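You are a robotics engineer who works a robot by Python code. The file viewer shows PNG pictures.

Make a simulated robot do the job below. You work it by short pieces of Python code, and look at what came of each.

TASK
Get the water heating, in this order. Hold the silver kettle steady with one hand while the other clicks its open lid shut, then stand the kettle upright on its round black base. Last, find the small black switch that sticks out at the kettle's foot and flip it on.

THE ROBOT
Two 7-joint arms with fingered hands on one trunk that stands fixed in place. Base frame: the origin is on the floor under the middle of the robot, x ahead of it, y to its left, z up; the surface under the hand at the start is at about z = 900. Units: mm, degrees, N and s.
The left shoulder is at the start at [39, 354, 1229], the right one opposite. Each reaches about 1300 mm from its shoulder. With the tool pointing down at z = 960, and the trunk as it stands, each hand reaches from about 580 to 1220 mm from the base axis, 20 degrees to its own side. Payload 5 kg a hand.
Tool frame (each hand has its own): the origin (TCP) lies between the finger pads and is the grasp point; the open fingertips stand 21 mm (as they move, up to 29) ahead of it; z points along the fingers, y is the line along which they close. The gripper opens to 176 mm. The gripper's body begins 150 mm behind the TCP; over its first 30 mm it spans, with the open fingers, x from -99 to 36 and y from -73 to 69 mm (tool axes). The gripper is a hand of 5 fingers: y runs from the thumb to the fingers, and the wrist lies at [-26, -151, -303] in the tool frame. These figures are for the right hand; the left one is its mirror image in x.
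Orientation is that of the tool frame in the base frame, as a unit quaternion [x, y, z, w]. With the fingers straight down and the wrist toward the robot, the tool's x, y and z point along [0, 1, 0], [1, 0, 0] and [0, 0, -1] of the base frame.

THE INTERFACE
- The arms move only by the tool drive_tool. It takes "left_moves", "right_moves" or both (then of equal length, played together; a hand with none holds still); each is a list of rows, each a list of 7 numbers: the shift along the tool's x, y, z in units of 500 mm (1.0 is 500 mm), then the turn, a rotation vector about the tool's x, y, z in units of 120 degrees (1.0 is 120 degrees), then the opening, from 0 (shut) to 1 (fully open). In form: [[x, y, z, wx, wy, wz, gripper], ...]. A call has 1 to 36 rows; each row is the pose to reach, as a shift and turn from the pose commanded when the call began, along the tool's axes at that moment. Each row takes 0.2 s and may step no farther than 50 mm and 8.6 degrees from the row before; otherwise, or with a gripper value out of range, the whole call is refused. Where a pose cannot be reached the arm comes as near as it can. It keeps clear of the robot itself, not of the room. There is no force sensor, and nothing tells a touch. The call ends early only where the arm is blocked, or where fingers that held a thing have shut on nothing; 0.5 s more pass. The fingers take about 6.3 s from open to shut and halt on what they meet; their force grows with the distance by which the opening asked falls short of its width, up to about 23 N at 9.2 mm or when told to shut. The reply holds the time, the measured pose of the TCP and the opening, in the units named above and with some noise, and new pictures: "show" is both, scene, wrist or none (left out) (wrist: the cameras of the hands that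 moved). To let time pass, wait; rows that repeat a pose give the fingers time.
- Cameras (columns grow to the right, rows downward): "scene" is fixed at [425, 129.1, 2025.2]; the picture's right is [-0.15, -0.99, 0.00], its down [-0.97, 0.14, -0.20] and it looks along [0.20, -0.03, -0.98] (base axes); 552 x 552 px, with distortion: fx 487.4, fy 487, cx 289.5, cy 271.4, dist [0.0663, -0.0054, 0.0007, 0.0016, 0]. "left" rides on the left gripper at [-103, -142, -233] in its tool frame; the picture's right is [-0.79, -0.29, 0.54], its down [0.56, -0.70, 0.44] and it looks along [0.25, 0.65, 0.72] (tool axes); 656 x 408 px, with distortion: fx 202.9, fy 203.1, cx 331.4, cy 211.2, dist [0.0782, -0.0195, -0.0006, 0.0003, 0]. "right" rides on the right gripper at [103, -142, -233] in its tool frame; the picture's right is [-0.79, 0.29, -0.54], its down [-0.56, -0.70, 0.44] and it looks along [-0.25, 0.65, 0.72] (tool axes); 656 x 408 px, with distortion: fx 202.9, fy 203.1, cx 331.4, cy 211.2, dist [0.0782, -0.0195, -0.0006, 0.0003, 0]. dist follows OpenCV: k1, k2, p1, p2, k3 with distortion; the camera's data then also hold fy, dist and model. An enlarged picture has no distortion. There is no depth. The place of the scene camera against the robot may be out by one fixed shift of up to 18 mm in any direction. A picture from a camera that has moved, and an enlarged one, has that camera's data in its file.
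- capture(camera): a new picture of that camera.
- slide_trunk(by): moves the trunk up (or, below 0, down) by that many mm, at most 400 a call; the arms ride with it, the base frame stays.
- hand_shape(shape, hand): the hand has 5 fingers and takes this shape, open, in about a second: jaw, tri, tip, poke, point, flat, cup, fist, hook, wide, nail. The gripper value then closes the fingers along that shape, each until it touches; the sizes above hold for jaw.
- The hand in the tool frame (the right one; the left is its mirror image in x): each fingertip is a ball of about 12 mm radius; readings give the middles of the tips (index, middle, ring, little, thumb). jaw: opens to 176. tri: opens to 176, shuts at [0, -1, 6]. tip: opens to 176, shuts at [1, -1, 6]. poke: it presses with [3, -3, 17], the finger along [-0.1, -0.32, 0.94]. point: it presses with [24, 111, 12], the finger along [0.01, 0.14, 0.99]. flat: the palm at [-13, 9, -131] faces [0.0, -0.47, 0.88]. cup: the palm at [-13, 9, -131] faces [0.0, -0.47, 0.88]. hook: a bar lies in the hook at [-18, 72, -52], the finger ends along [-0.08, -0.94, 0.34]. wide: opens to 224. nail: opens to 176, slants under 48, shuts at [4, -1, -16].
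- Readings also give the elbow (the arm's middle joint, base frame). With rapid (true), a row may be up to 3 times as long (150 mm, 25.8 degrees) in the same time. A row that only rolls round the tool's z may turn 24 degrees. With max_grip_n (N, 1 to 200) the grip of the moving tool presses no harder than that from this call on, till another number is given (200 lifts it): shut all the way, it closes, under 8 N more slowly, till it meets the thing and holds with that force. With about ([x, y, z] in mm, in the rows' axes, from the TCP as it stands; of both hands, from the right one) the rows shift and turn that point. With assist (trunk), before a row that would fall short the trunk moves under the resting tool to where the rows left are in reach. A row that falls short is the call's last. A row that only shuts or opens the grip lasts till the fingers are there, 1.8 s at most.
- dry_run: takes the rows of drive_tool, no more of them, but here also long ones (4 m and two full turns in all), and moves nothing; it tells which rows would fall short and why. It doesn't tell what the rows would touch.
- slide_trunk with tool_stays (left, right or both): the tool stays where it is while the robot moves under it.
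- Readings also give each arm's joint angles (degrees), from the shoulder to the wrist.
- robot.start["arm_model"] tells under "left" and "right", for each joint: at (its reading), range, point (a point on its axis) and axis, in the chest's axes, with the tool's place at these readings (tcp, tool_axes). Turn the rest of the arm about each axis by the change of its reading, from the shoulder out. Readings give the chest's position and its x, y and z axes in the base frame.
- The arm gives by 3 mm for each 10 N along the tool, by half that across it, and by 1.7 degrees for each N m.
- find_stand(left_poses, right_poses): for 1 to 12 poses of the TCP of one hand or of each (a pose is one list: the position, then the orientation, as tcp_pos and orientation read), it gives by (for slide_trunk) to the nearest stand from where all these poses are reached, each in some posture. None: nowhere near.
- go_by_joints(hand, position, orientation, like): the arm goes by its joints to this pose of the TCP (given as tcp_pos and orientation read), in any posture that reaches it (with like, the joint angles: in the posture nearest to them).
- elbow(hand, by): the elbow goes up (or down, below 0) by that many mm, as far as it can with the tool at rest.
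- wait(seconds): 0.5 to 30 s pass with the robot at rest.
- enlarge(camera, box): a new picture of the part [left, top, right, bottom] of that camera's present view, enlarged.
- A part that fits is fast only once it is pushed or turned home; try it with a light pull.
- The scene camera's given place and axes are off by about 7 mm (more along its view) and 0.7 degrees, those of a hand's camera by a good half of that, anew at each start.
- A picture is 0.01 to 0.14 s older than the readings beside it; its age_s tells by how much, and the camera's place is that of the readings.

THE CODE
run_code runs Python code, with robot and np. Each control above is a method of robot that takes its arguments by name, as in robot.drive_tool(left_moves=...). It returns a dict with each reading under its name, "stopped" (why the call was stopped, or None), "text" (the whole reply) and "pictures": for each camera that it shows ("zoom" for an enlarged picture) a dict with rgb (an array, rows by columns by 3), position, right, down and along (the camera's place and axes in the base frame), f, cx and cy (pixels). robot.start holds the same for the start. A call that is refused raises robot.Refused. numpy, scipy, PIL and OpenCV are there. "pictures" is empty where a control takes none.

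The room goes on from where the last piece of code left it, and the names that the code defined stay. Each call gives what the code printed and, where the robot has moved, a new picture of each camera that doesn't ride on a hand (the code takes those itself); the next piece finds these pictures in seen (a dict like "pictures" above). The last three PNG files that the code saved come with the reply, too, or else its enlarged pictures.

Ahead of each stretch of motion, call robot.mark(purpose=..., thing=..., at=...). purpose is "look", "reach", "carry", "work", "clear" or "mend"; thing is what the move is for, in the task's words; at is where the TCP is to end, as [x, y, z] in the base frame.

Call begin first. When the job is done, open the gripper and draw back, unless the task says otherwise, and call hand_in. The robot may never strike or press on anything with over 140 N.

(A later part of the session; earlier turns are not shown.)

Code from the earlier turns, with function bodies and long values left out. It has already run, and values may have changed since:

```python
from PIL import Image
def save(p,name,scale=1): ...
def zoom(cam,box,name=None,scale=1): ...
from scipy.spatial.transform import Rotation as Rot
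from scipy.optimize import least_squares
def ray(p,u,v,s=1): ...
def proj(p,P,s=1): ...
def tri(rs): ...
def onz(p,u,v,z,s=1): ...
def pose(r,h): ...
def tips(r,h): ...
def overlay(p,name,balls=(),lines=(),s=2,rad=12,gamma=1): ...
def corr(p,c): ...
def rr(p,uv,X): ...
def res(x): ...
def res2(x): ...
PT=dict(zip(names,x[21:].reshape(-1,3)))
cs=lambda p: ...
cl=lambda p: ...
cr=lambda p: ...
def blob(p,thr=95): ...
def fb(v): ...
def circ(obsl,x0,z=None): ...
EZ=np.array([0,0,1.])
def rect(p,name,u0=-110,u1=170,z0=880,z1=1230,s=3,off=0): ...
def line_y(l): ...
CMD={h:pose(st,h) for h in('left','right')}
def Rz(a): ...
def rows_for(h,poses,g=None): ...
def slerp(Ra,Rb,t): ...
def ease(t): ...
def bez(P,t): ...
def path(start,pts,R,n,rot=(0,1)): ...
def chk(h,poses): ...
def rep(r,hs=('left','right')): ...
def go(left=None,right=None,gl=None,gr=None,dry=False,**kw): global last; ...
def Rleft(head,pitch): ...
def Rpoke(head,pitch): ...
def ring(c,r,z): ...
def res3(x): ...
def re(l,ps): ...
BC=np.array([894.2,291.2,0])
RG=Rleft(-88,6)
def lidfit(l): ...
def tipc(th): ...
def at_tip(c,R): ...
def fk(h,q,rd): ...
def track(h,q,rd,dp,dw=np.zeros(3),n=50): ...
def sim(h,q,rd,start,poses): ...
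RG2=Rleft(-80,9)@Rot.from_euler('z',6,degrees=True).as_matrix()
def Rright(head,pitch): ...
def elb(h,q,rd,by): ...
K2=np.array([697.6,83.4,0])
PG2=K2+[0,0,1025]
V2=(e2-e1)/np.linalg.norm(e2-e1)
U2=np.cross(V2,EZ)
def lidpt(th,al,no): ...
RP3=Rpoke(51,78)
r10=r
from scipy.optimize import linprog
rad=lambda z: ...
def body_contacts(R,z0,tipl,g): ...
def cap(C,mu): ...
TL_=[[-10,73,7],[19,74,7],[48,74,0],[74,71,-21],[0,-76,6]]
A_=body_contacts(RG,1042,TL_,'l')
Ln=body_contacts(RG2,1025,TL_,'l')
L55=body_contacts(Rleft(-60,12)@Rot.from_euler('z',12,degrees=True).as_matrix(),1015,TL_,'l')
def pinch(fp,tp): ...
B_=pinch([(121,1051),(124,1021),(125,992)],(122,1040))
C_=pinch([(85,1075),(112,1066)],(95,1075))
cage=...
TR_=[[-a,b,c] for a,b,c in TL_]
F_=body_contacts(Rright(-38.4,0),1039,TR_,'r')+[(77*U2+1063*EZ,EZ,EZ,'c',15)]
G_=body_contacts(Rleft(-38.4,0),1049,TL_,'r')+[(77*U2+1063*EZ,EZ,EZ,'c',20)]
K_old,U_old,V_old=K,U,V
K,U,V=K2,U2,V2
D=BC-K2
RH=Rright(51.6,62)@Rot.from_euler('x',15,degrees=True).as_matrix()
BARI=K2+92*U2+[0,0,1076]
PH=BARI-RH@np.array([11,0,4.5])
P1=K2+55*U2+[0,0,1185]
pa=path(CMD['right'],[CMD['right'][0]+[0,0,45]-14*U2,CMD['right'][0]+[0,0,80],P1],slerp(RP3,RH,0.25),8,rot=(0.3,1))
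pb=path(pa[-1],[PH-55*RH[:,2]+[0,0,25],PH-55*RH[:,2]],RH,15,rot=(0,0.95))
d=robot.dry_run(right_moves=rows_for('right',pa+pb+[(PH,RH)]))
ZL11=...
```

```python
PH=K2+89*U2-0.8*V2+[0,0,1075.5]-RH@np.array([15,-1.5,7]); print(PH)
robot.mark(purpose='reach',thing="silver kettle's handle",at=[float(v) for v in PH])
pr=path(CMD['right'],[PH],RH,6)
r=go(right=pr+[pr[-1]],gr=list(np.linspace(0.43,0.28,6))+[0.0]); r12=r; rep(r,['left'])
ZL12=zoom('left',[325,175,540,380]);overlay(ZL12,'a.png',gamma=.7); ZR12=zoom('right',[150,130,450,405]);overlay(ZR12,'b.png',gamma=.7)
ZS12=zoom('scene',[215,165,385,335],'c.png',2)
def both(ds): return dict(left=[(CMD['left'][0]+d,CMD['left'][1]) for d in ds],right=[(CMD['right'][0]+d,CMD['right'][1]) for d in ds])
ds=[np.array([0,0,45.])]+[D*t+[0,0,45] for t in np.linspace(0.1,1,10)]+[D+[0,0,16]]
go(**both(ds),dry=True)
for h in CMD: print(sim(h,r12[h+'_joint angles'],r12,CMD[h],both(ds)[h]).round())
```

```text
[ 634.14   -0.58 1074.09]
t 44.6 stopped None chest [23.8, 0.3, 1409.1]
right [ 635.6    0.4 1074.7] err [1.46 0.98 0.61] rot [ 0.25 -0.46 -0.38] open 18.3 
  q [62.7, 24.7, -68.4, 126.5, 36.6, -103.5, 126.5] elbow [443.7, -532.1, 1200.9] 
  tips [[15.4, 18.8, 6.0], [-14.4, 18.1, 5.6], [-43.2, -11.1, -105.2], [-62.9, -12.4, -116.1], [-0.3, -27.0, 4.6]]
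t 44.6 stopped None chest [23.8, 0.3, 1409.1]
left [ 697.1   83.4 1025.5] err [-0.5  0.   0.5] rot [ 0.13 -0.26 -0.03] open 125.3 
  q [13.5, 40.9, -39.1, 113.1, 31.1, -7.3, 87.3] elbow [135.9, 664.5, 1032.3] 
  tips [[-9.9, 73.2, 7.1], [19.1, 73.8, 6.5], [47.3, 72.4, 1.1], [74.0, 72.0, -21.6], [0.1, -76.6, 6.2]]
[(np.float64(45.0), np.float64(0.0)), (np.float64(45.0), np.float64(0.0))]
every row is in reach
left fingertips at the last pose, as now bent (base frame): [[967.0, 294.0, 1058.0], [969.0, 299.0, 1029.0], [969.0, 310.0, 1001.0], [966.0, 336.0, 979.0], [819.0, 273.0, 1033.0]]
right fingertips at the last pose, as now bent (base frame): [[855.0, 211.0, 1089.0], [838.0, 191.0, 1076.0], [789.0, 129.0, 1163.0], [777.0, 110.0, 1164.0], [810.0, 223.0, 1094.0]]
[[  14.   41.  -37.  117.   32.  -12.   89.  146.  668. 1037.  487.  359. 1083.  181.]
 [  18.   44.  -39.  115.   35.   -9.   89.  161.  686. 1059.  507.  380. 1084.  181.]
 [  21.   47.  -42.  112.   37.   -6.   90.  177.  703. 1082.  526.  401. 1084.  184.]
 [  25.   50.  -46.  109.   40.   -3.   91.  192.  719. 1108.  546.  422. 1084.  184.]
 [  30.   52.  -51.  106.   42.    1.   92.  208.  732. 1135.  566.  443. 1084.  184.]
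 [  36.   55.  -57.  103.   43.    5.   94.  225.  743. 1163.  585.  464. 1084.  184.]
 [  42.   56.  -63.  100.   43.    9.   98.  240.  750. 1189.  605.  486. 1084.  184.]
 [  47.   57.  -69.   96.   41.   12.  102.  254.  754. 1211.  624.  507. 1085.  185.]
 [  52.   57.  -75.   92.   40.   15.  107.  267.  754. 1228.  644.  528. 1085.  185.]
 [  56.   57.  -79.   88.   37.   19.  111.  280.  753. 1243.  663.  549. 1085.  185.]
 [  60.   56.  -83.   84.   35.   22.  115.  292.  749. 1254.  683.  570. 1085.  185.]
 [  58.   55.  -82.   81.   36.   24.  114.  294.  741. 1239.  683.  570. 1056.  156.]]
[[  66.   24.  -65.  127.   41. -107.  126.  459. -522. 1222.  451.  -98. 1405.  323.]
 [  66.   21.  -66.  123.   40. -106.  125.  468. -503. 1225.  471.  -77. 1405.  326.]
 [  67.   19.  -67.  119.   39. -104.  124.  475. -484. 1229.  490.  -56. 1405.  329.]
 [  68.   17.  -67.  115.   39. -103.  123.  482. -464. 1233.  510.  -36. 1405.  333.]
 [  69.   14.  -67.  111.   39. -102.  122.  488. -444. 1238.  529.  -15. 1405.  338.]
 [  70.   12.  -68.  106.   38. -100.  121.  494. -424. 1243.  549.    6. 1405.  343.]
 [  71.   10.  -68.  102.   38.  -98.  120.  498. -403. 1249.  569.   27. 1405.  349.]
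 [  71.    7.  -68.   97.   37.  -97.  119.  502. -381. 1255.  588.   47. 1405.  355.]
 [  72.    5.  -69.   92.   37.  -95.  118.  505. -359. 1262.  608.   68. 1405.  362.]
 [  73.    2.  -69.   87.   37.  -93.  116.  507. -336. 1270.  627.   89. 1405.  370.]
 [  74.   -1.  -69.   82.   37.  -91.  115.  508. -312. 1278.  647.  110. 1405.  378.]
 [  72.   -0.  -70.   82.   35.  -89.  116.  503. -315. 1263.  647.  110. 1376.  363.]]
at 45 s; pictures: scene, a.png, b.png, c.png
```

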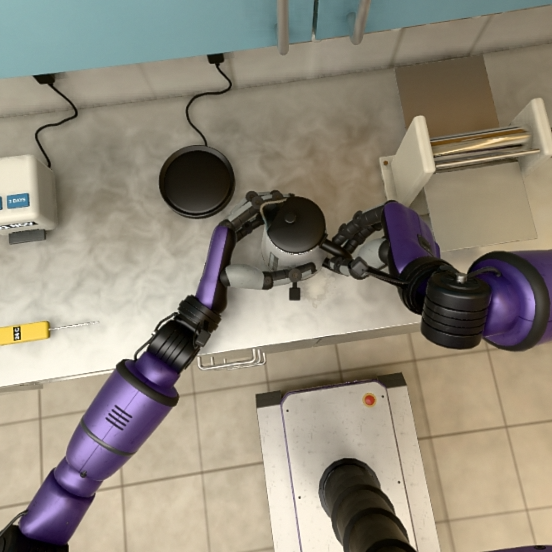

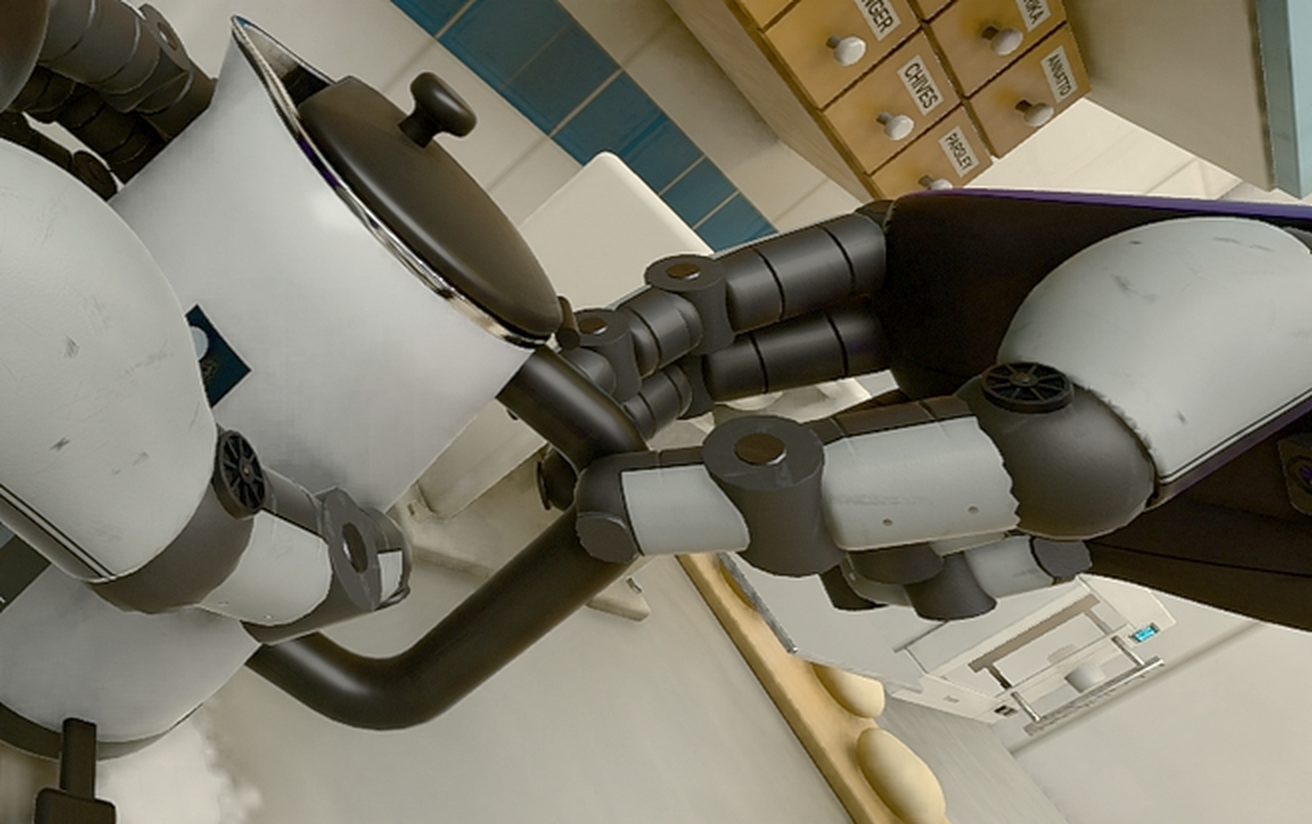

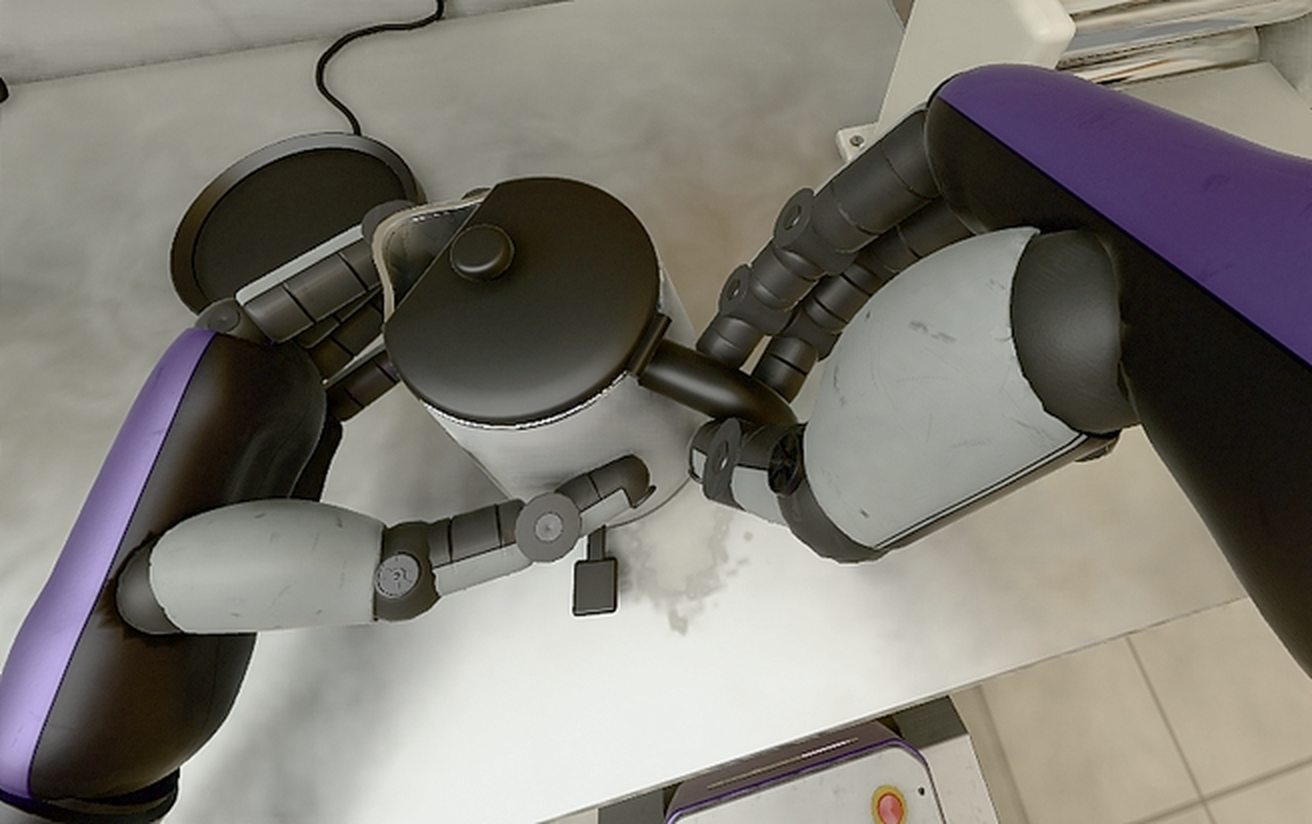

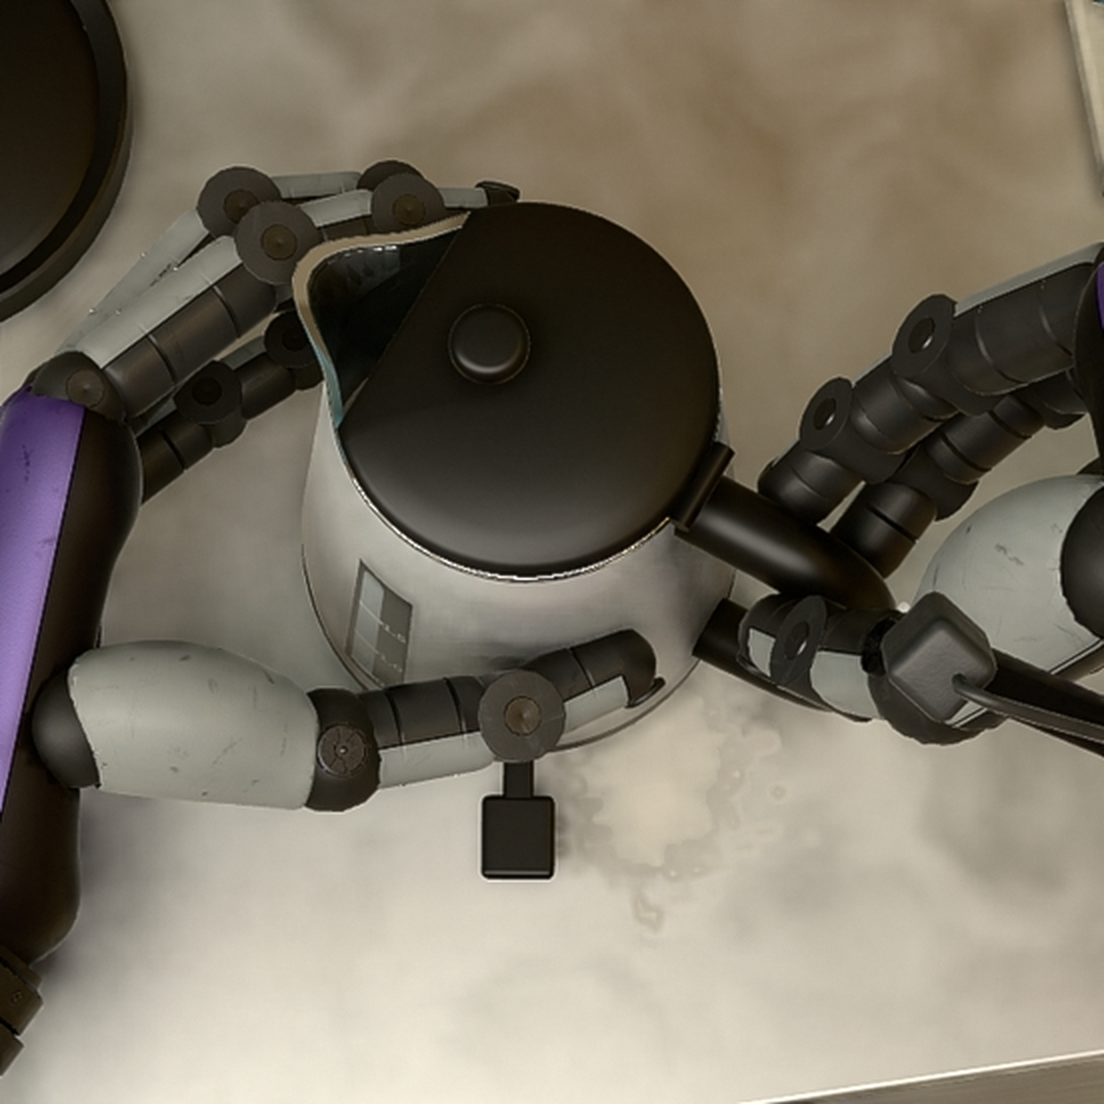

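```python
robot.mark(purpose='carry',thing='silver kettle',at=[float(v) for v in PG2+D+[0,0,16]])
zs=[1,3,6,10,14,18,22]; pre=3*U2+2.5*EZ
pl=[(PG2+[0,0,z],RG2) for z in zs]; pr=[(PH+[0,0,z]+pre*min(1,(i+1)/3),RH) for i,z in enumerate(zs)]
r=go(left=pl,right=pr); r13=r
ZL13=zoom('left',[325,175,540,380]); ZR13=zoom('right',[150,130,450,405]); ZS13=zoom('scene',[215,165,385,335],'c.png',2)
Image.blend(overlay(ZL12,None,gamma=.7),overlay(ZL13,None,gamma=.7),0.6).save('a.png');Image.blend(overlay(ZR12,None,gamma=.7),overlay(ZR13,None,gamma=.7),0.6).save('b.png')
```

```text
t 46.4 stopped None chest [24.3, 0.0, 1411.0]
left [ 696.    82.7 1045.3] err [-1.6 -0.7 -1.7] rot [-0.06  0.52  0.13] open 123.1 
  q [13.2, 40.5, -37.4, 115.3, 31.3, -10.5, 88.0] elbow [136.1, 660.6, 1032.8] 
  tips [[-8.6, 72.1, 6.3], [18.9, 73.8, 7.4], [49.1, 71.6, 0.3], [74.0, 72.0, -21.6], [1.5, -78.4, 4.8]]
right [ 632.5    0.  1096.4] err [ 0.23  2.93 -2.19] rot [-0.18 -0.16 -0.37] open 16.7 
  q [64.4, 24.1, -67.5, 126.9, 38.8, -105.4, 126.8] elbow [449.5, -526.9, 1213.8] 
  tips [[15.7, 18.4, 7.9], [-15.5, 18.3, 8.3], [-44.6, -8.2, -113.8], [-64.9, -9.3, -122.8], [-0.3, -27.0, 4.6]]
at 46 s; pictures: scene, c.png, a.png, b.png
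```

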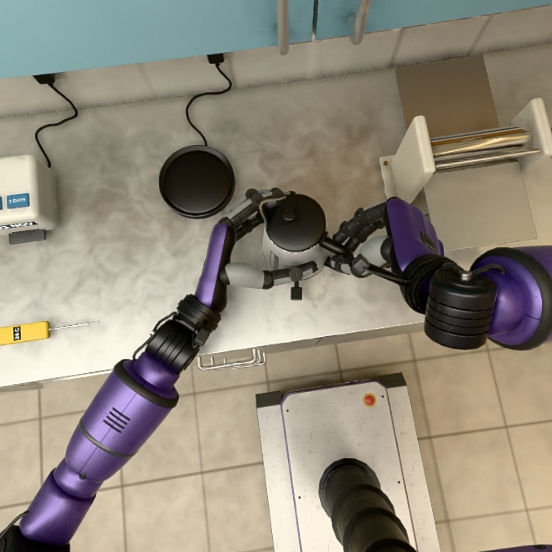

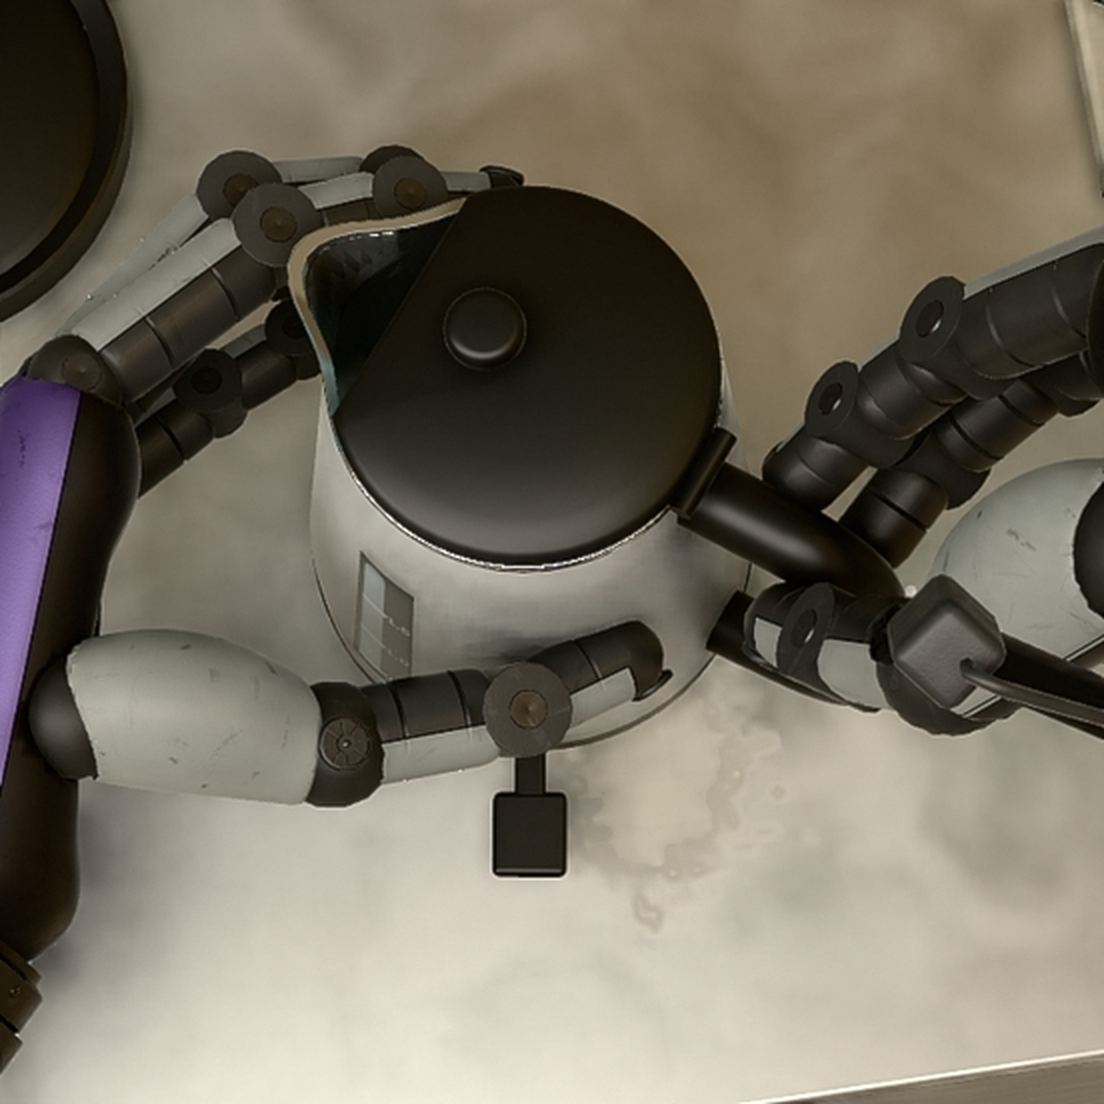

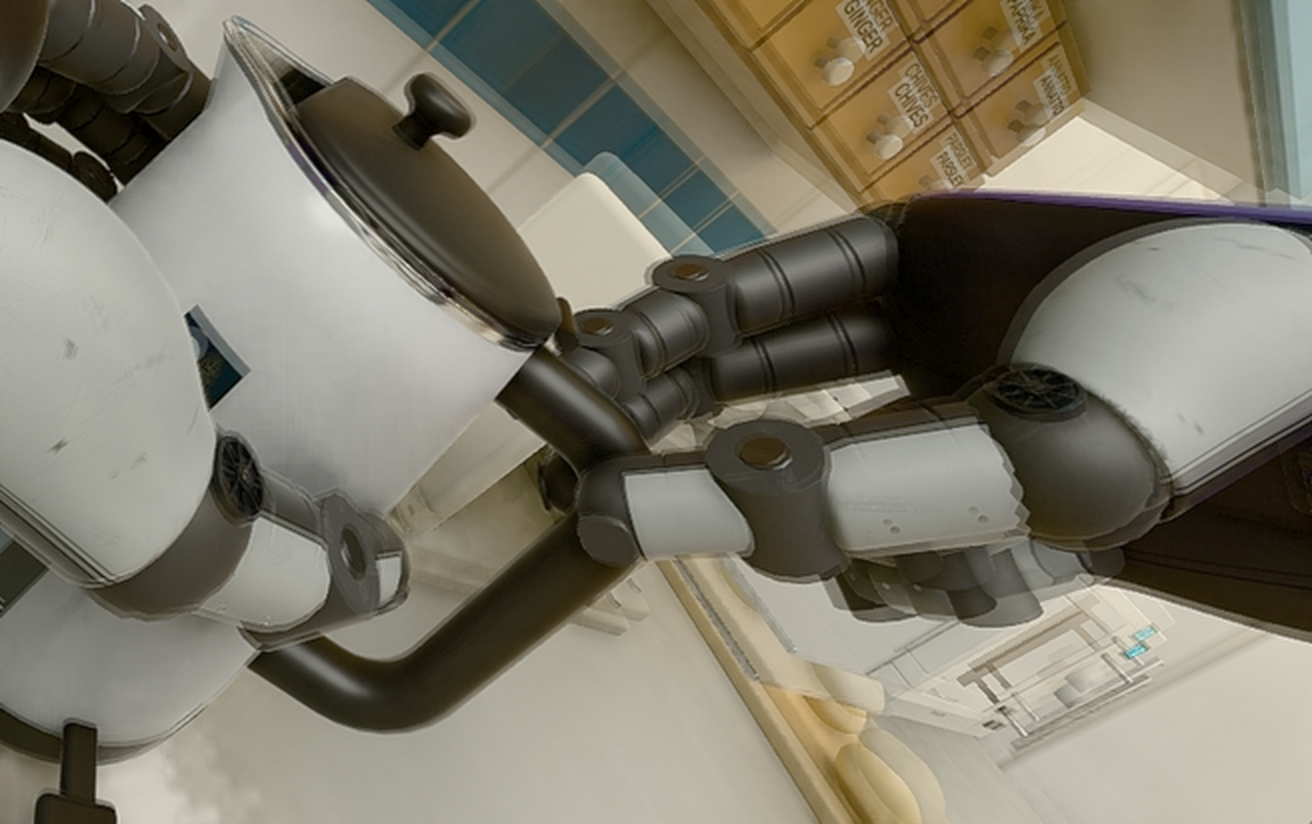

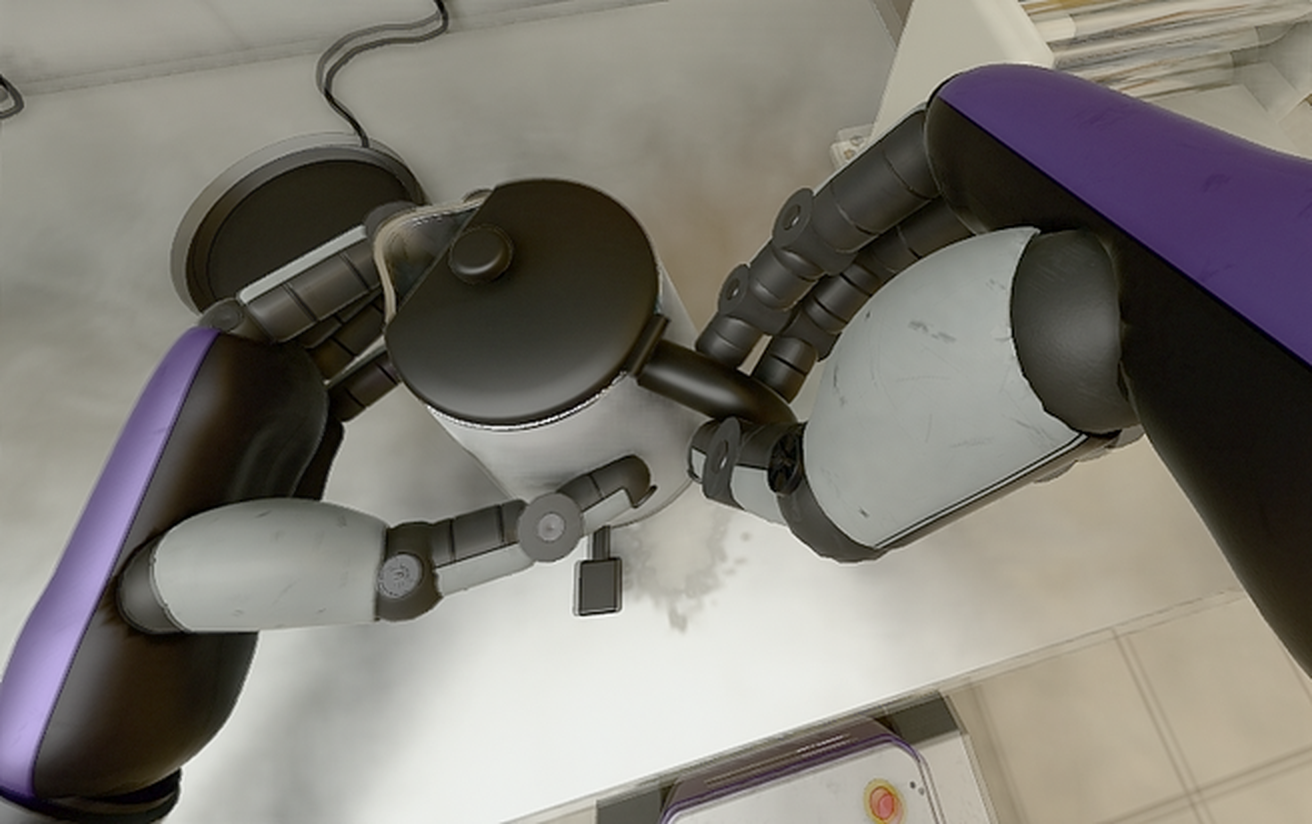

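```python
Dc=D+[3,3,0]
ds=[bez([[0,0,0],[5,5,45],Dc*0.5+[0,0,40],Dc+[0,0,35],Dc+[0,0,22]],ease(t)) for t in np.arange(1,23)/22]
r=go(**both(ds)); r14=r
ZL14=zoom('left',[325,175,540,380]); ZS14=zoom('scene',[125,95,275,245]); overlay(ZS14,'c.png',gamma=.7)
Image.blend(overlay(ZL12,None,gamma=.7),overlay(ZL14,None,gamma=.7),0.6).save('a.png')
ZL14b=zoom('left',[220,230,440,408]); overlay(ZL14b,'b.png',gamma=.7);
```

```text
t 51.0 stopped None chest [24.8, -0.0, 1411.0]
left [ 896.4  291.5 1066.1] err [-0.8 -2.7 -2.9] rot [0.   0.34 0.3 ] open 122.9 
  q [61.2, 56.0, -85.3, 83.8, 38.5, 22.2, 113.4] elbow [295.7, 748.4, 1260.3] 
  tips [[-11.0, 73.3, 6.7], [18.9, 73.8, 7.4], [47.6, 72.3, 1.0], [74.0, 72.0, -21.6], [-0.8, -77.9, 5.4]]
right [ 832.7  210.4 1117.9] err [ 0.83  2.53 -2.69] rot [-0.12 -0.3  -0.24] open 16.2 
  q [76.5, -0.5, -71.8, 80.9, 39.7, -89.1, 116.5] elbow [512.9, -314.7, 1298.7] 
  tips [[15.1, 18.4, 6.9], [-14.8, 17.3, 7.1], [-44.5, -7.9, -115.4], [-65.1, -9.2, -124.1], [0.9, -28.1, 5.4]]
at 51 s; pictures: scene, c.png, a.png, b.png
```

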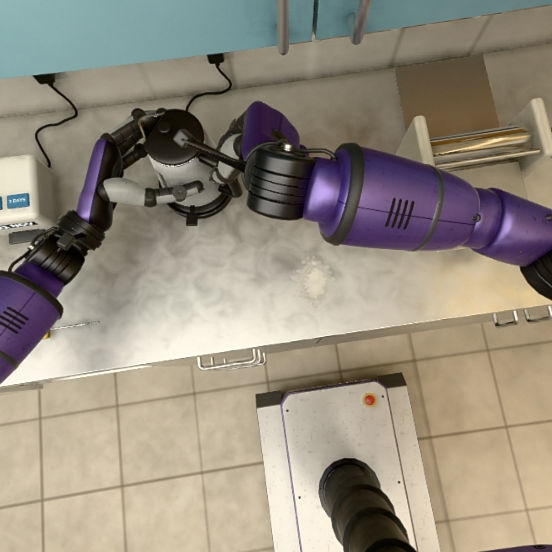

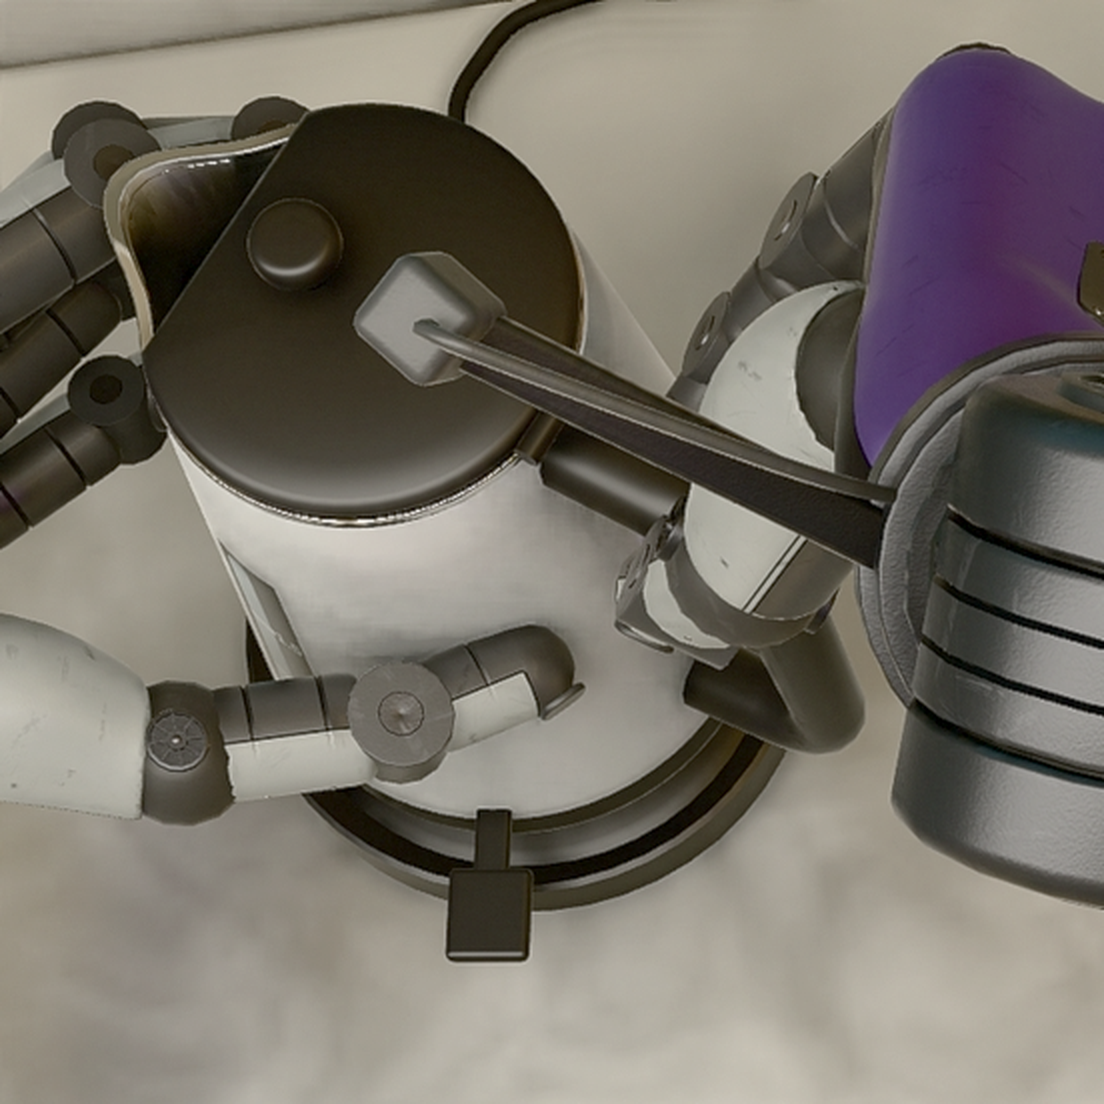

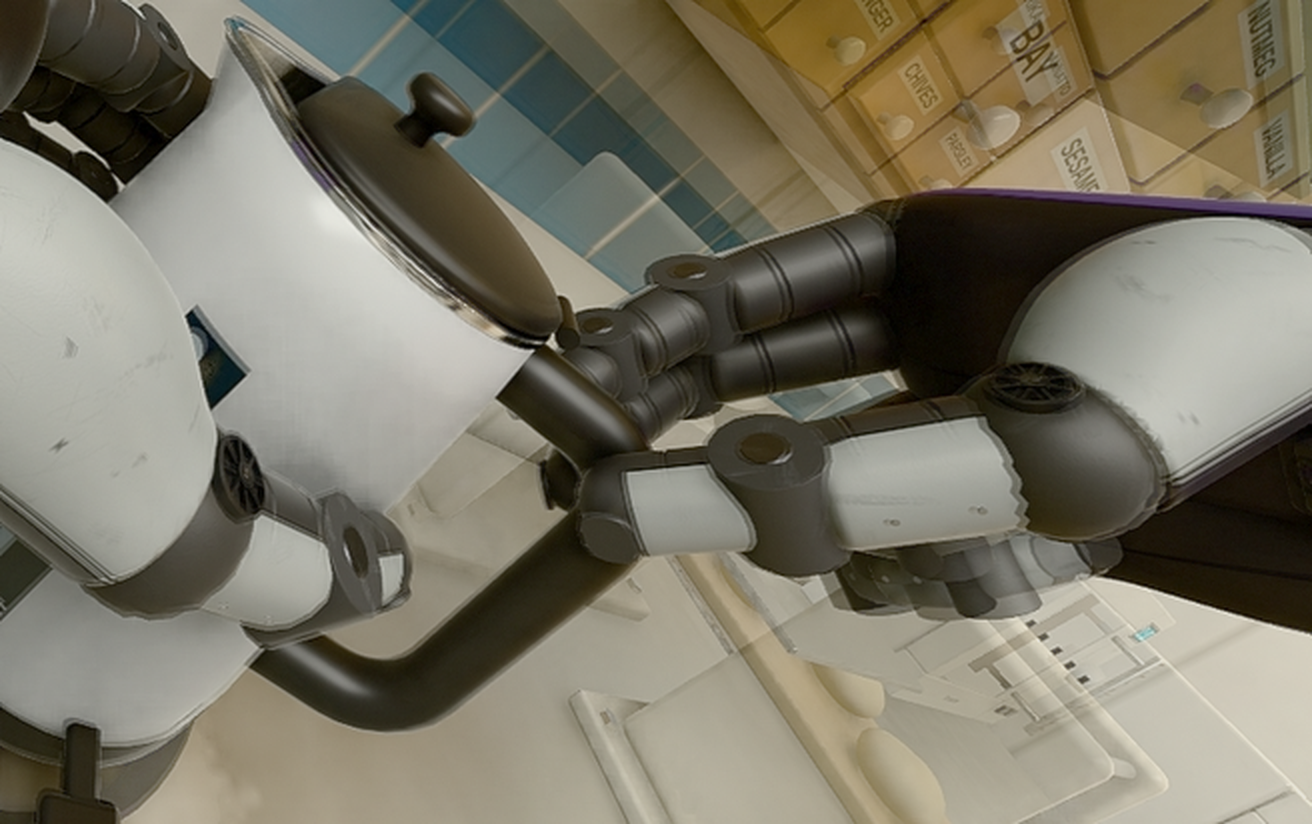

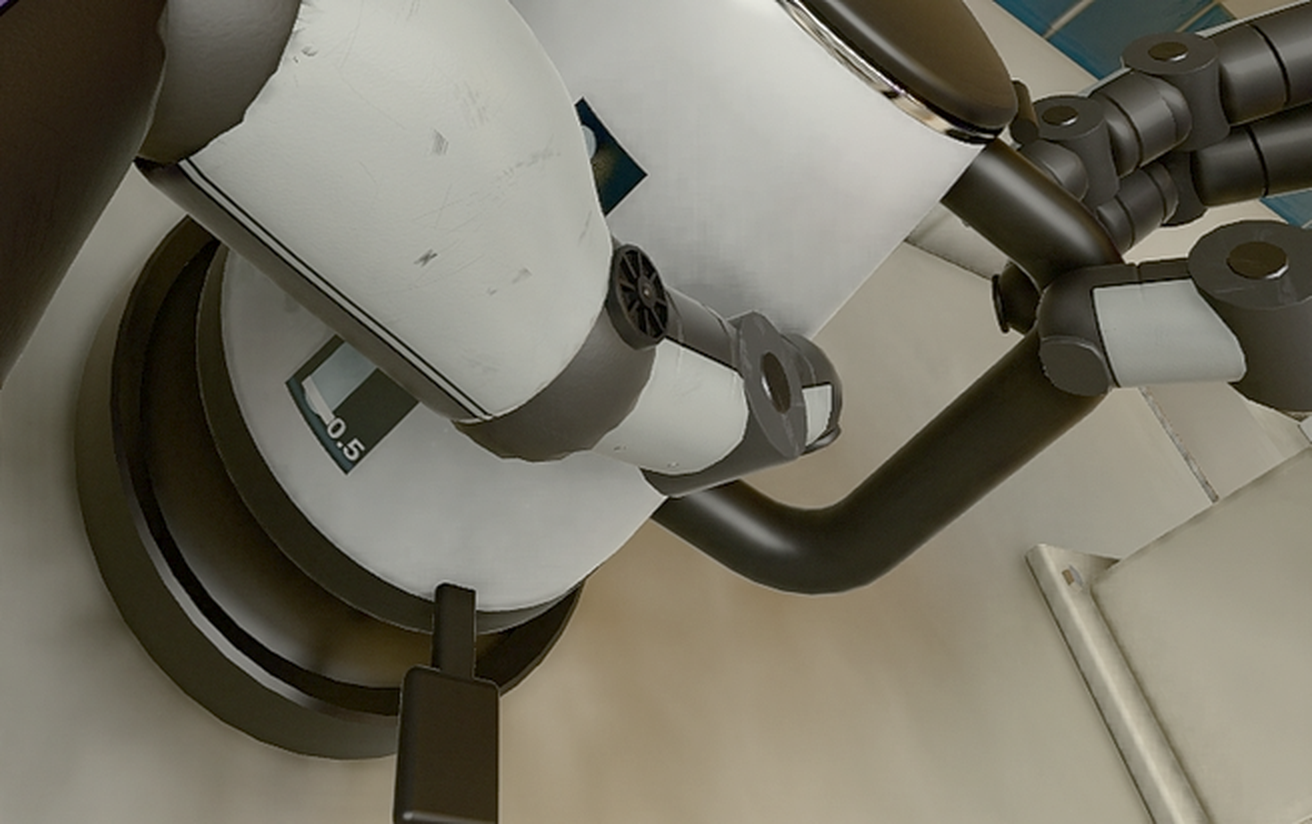

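```python
def circ2(obsl,x0,r):
    def f(v): return [np.hypot(*(onz(p,*uv,v[2],2)[:2]-v[:2]))-r for p,l in obsl for uv in l]
    s=least_squares(f,x0,loss='soft_l1'); return s.x,np.std(s.fun)
s14,l14=cs(ZS14),cl(ZL14b)
print('foot',circ2([(s14,[(375,793),(430,821),(470,831),(530,833),(600,820),(670,780),(720,724)]),(l14,[(205,275),(197,340),(215,440),(260,525),(330,593),(420,632),(500,631)])],[894,291,938],79))
print('floor',circ2([(s14,[(375,815),(430,850),(560,862),(650,832),(710,780),(742,735)]),(l14,[(165,290),(138,390),(155,490),(215,600),(290,665),(380,689)])],[894,291,916],79.3))
print('lip',circ2([(s14,[(330,822),(400,866),(560,890),(660,853),(740,785)]),(l14,[(150,262),(112,390),(135,505),(200,622),(290,700),(380,720),(545,655),(578,595)])],[894,291,923],91))
print(tri([ray(s14,478,810,2),ray(l14,441,583,2)]),tri([ray(s14,511,810,2),ray(l14,475,589,2)]))
print('expected at seat',PT['st_l']-K_old+BC+[0,1.5,0])
```

```text
foot (array([895.46, 289.33, 940.43]), np.float64(0.5512884147228551))
floor (array([894.3 , 291.72, 914.6 ]), np.float64(0.6909313835411756))
lip (array([895.47, 290.69, 920.99]), np.float64(0.8397782397574379))
(array([818.12, 306.83, 962.77]), [0.3, 0.3]) (array([816.82, 296.77, 963.21]), [0.0, 0.0])
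expected at seat [818.01 308.71 922.89]
at 51 s; pictures: none, as the robot has not moved
```

```python
zs=[3,8,14,19,23,26,28,29.5]
ds=[np.array([-1,1.8,0])*min(1,(i+1)/3)-z*EZ for i,z in enumerate(zs)]
b=both(ds)
for k,f in((-3,0.3),(-2,0.65),(-1,1)): b['right'][k]=(b['right'][k][0]-pre*f-np.array([1,1.5,0])*f,RH); b['left'][k]=(b['left'][k][0]-np.array([1,1.5,0])*f,RG2)
r=go(**b); r15=r
ZS15=zoom('scene',[125,95,275,245]); overlay(ZS15,'c.png',gamma=.7)
ZL15=zoom('left',[220,230,440,408]); overlay(ZL15,'b.png',gamma=.7);
```

```text
t 52.9 stopped None chest [23.8, 0.8, 1408.9]
left [ 894.5  293.8 1041.2] err [-0.7 -0.7  1.7] rot [ 0.18 -0.32  0.13] open 123.1 
  q [59.2, 54.7, -84.8, 81.4, 38.3, 24.2, 111.9] elbow [294.3, 740.8, 1246.5] 
  tips [[-11.0, 73.3, 6.7], [19.0, 73.7, 7.8], [48.1, 72.5, 0.6], [74.0, 72.0, -21.6], [-0.6, -77.2, 5.0]]
right [ 832.4  210.2 1091.4] err [ 0.66 -0.32  2.81] rot [ 0.41 -0.24 -0.41] open 16.3 
  q [75.0, -0.1, -73.2, 80.7, 38.7, -87.2, 117.4] elbow [507.7, -317.3, 1285.9] 
  tips [[15.1, 17.0, 7.0], [-14.8, 17.3, 7.1], [-44.5, -7.9, -115.4], [-65.1, -9.2, -124.1], [0.9, -28.1, 5.4]]
at 53 s; pictures: scene, c.png, b.png
```

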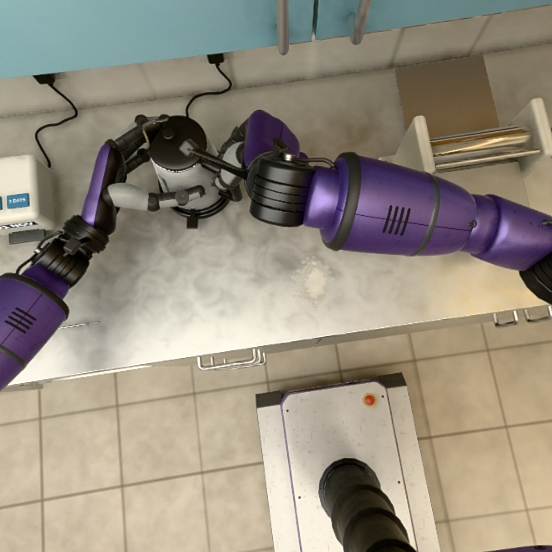

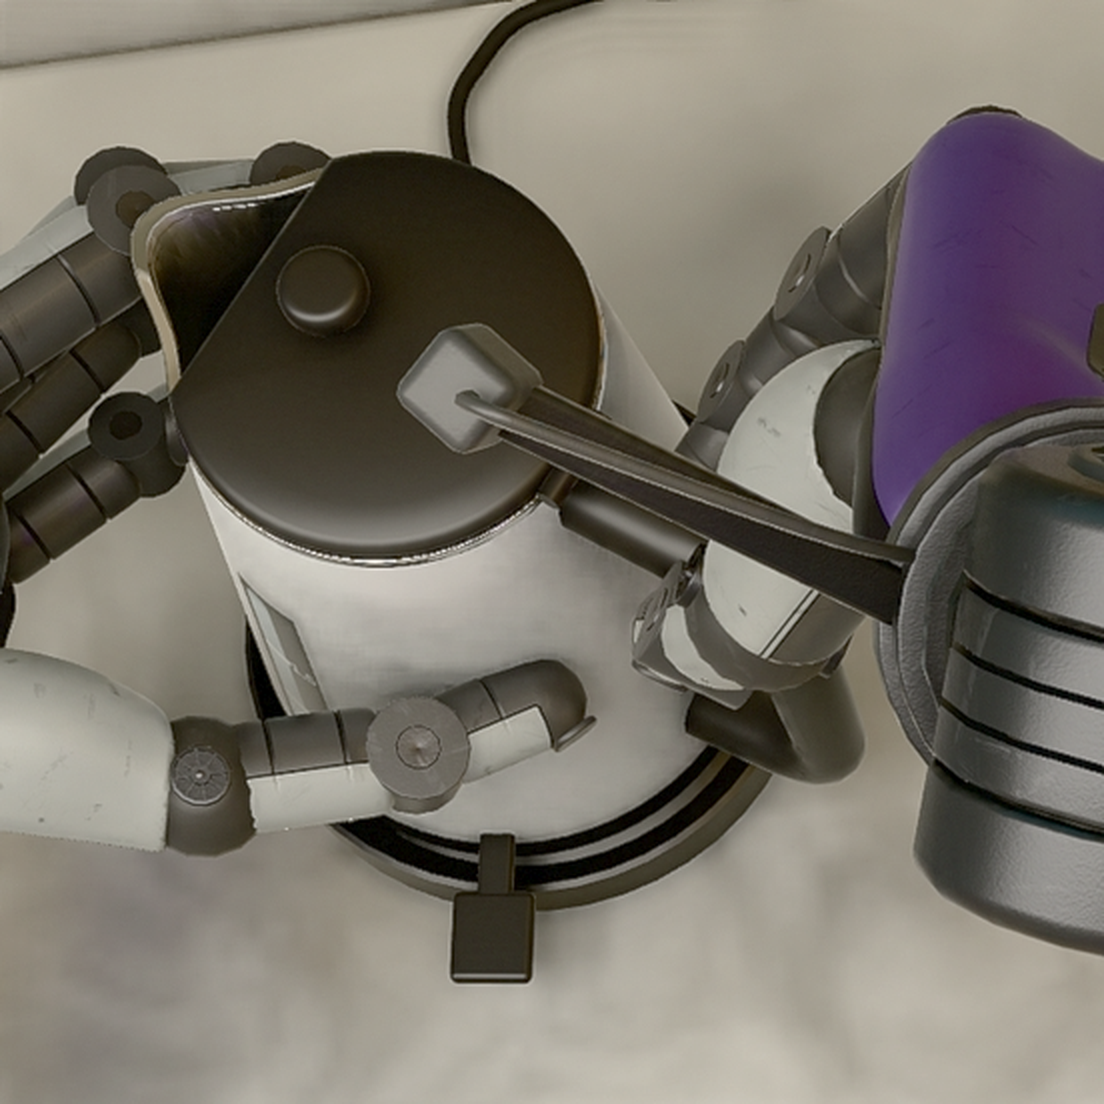

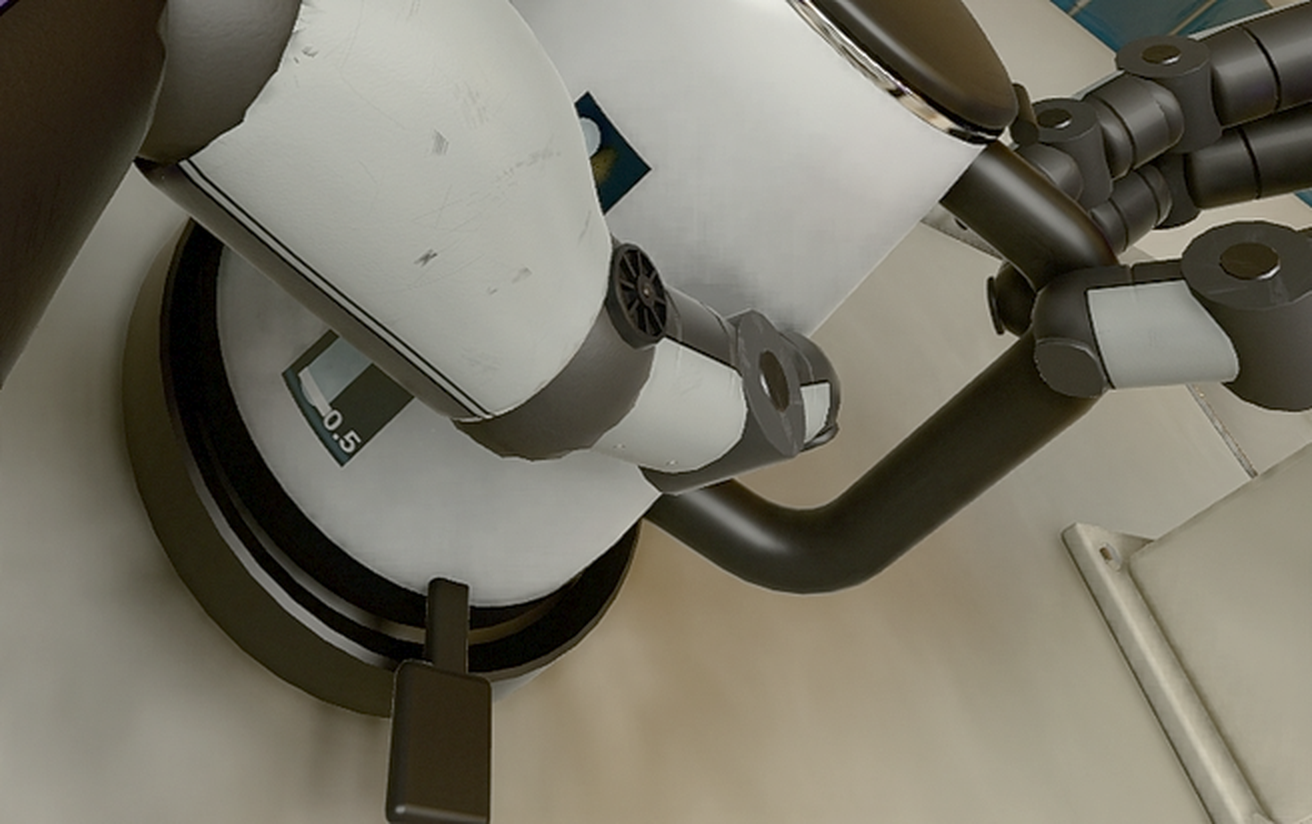

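```python
RS=Rpoke(2,52); PS0=np.array([725.,235,1100])
PL_end=np.array([815.,470,1135])
Lp,Rp=CMD['left'][0],CMD['right'][0]
pl=[CMD['left']]+path(CMD['left'],[Lp-110*RG2[:,2],Lp-150*RG2[:,2]+[0,0,50],PL_end],RG2,16)
pr=[CMD['right']]+path(CMD['right'],[Rp-90*RH[:,2],[740,170,1150],PS0],RS,16,rot=(0.25,1))
gl=[0.97]+[1.0]*16; gr=[0.36]*17
d=go(left=pl,right=pr,gl=gl,gr=gr,dry=True)
for h,p in(('left',pl),('right',pr)): print(sim(h,r15[h+'_joint angles'],r15,CMD[h],p).round()[[4,8,12,16]])
print(np.array([p+R@[103,-142,-233] for p,R in pr]).round()[::2])
print(sim('right',r15['right_joint angles'],r15,CMD['right'],pr+path(pr[-1],[np.array([783,306,945.])],RS,4)).round()[-1])
```

```text
[(np.float64(21.00243417224447), np.float64(0.0)), (np.float64(15.149426305292423), np.float64(7.813635195288933))]
every row is in reach
left fingertips at the last pose, as now bent (base frame): [[887.0, 473.0, 1151.0], [890.0, 478.0, 1123.0], [890.0, 489.0, 1095.0], [887.0, 514.0, 1073.0], [740.0, 453.0, 1127.0]]
right fingertips at the last pose, as now bent (base frame): [[743.0, 250.0, 1106.0], [744.0, 220.0, 1106.0], [650.0, 188.0, 1187.0], [644.0, 167.0, 1193.0], [707.0, 234.0, 1080.0]]
[[  61.   58.  -87.   81.   36.   28.  116.  284.  759. 1265.  676.  613. 1066.  166.]
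 [  66.   64.  -91.   82.   32.   32.  123.  253.  788. 1301.  657.  685. 1102.  202.]
 [  69.   70.  -93.   85.   30.   33.  127.  214.  812. 1331.  626.  728. 1139.  239.]
 [  69.   74.  -93.   88.   29.   34.  128.  190.  823. 1342.  603.  743. 1151.  251.]]
[[  76.    2.  -72.   84.   40.  -90.  117.  513. -335. 1294.  642.   95. 1407.  394.]
 [  80.    3.  -78.   94.   34.  -96.  116.  519. -340. 1324.  559.  112. 1411.  424.]
 [  85.   -3.  -95.  100.   20. -100.  112.  520. -287. 1358.  446.  168. 1322.  424.]
 [  87.   -9. -105.   98.   12. -101.  108.  513. -242. 1370.  407.  193. 1254.  362.]]
[[ 752.  233. 1368.]
 [ 750.  228. 1377.]
 [ 743.  215. 1398.]
 [ 711.  217. 1409.]
 [ 647.  242. 1393.]
 [ 573.  276. 1346.]
 [ 512.  305. 1280.]
 [ 477.  323. 1221.]
 [ 466.  329. 1196.]]
[  76.  -18. -114.   73.    6.  -87.  113.  471. -163. 1278.  464.  263. 1099.  200.]
at 53 s; pictures: scene
```

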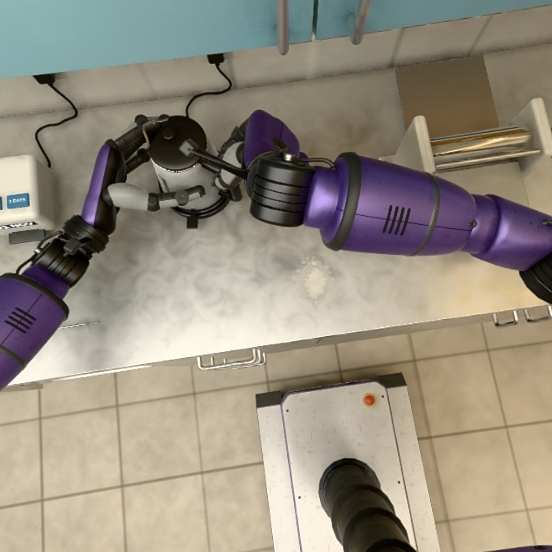

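```python
RS=Rpoke(10,52); PS0=np.array([728.,245,1080])
pr=[CMD['right']]+path(CMD['right'],[Rp-90*RH[:,2],[740,170,1150],PS0],RS,16,rot=(0.25,1))
robot.mark(purpose='clear',thing='silver kettle',at=[float(v) for v in PL_end])
r=go(left=pl,right=pr,gl=gl,gr=gr)
if not r['stopped']:
    robot.mark(purpose='reach',thing='small black switch',at=[783.,306.,955.])
    r=robot.hand_shape(shape='poke',hand='right'); rep(r,['right'])
r16=r
ZS16=zoom('scene',[125,95,275,245]); overlay(ZS16,'c.png',gamma=.7)
L16=robot.capture(camera='left')['pictures']['left']; R16=robot.capture(camera='right')['pictures']['right']
def zoom_at(cam,pic,P,w):
    u,v=proj(pic,np.array(P,float))[0]; Hh,Ww=pic['rgb'].shape[:2]; h=w*Hh/Ww
    u=min(max(u,w),Ww-w); v=min(max(v,h),Hh-h)
    return zoom(cam,[int(u-w),int(v-h),int(u+w),int(v+h)])
ZL16=zoom_at('left',L16,[820,300,960],70); ZR16=zoom_at('right',R16,[830,300,990],100)
overlay(ZL16,'a.png',gamma=.7);overlay(ZR16,'b.png',gamma=.7);
```

```text
t 57.8 stopped None chest [24.4, 0.2, 1410.7]
left [ 814.9  470.9 1135.5] err [-0.1  0.9  0.5] rot [0.04 0.01 0.15] open 168.3 
  q [68.9, 73.5, -93.1, 87.8, 29.0, 33.9, 127.9] elbow [185.6, 820.7, 1341.4] 
  tips [[-11.1, 97.1, 7.0], [18.1, 99.8, 7.3], [48.0, 100.6, 0.1], [73.7, 93.6, -29.6], [0.0, -101.1, 4.1]]
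right [ 730.5  245.1 1079.9] err [ 2.5  0.1 -0.1] rot [ 0.14 -0.35 -0.1 ] open 62.6 
  q [77.9, -4.1, -100.0, 99.8, 0.3, -94.3, 97.7] elbow [507.0, -282.6, 1295.6] 
  tips [[14.7, 44.4, 7.1], [-14.7, 43.8, 7.4], [-43.4, -12.7, -97.3], [-62.8, -14.5, -108.0], [0.5, -45.7, 6.0]]
t 59.7 stopped None chest [24.0, 0.2, 1410.7]
right [ 727.5  244.9 1082.6] err [-0.5 -0.1  2.6] rot [ 0.05  0.16 -0.45] open 0.1 
  q [77.9, -4.1, -99.8, 99.9, 0.7, -94.4, 97.7] elbow [507.0, -282.6, 1295.6] 
  tips [[4.2, 9.8, 7.7], [-14.8, -6.6, -79.8], [-43.3, -13.5, -88.4], [-66.4, -15.6, -99.4], [17.5, 0.0, -67.7]]
at 62 s; pictures: scene, c.png, a.png, b.png
```

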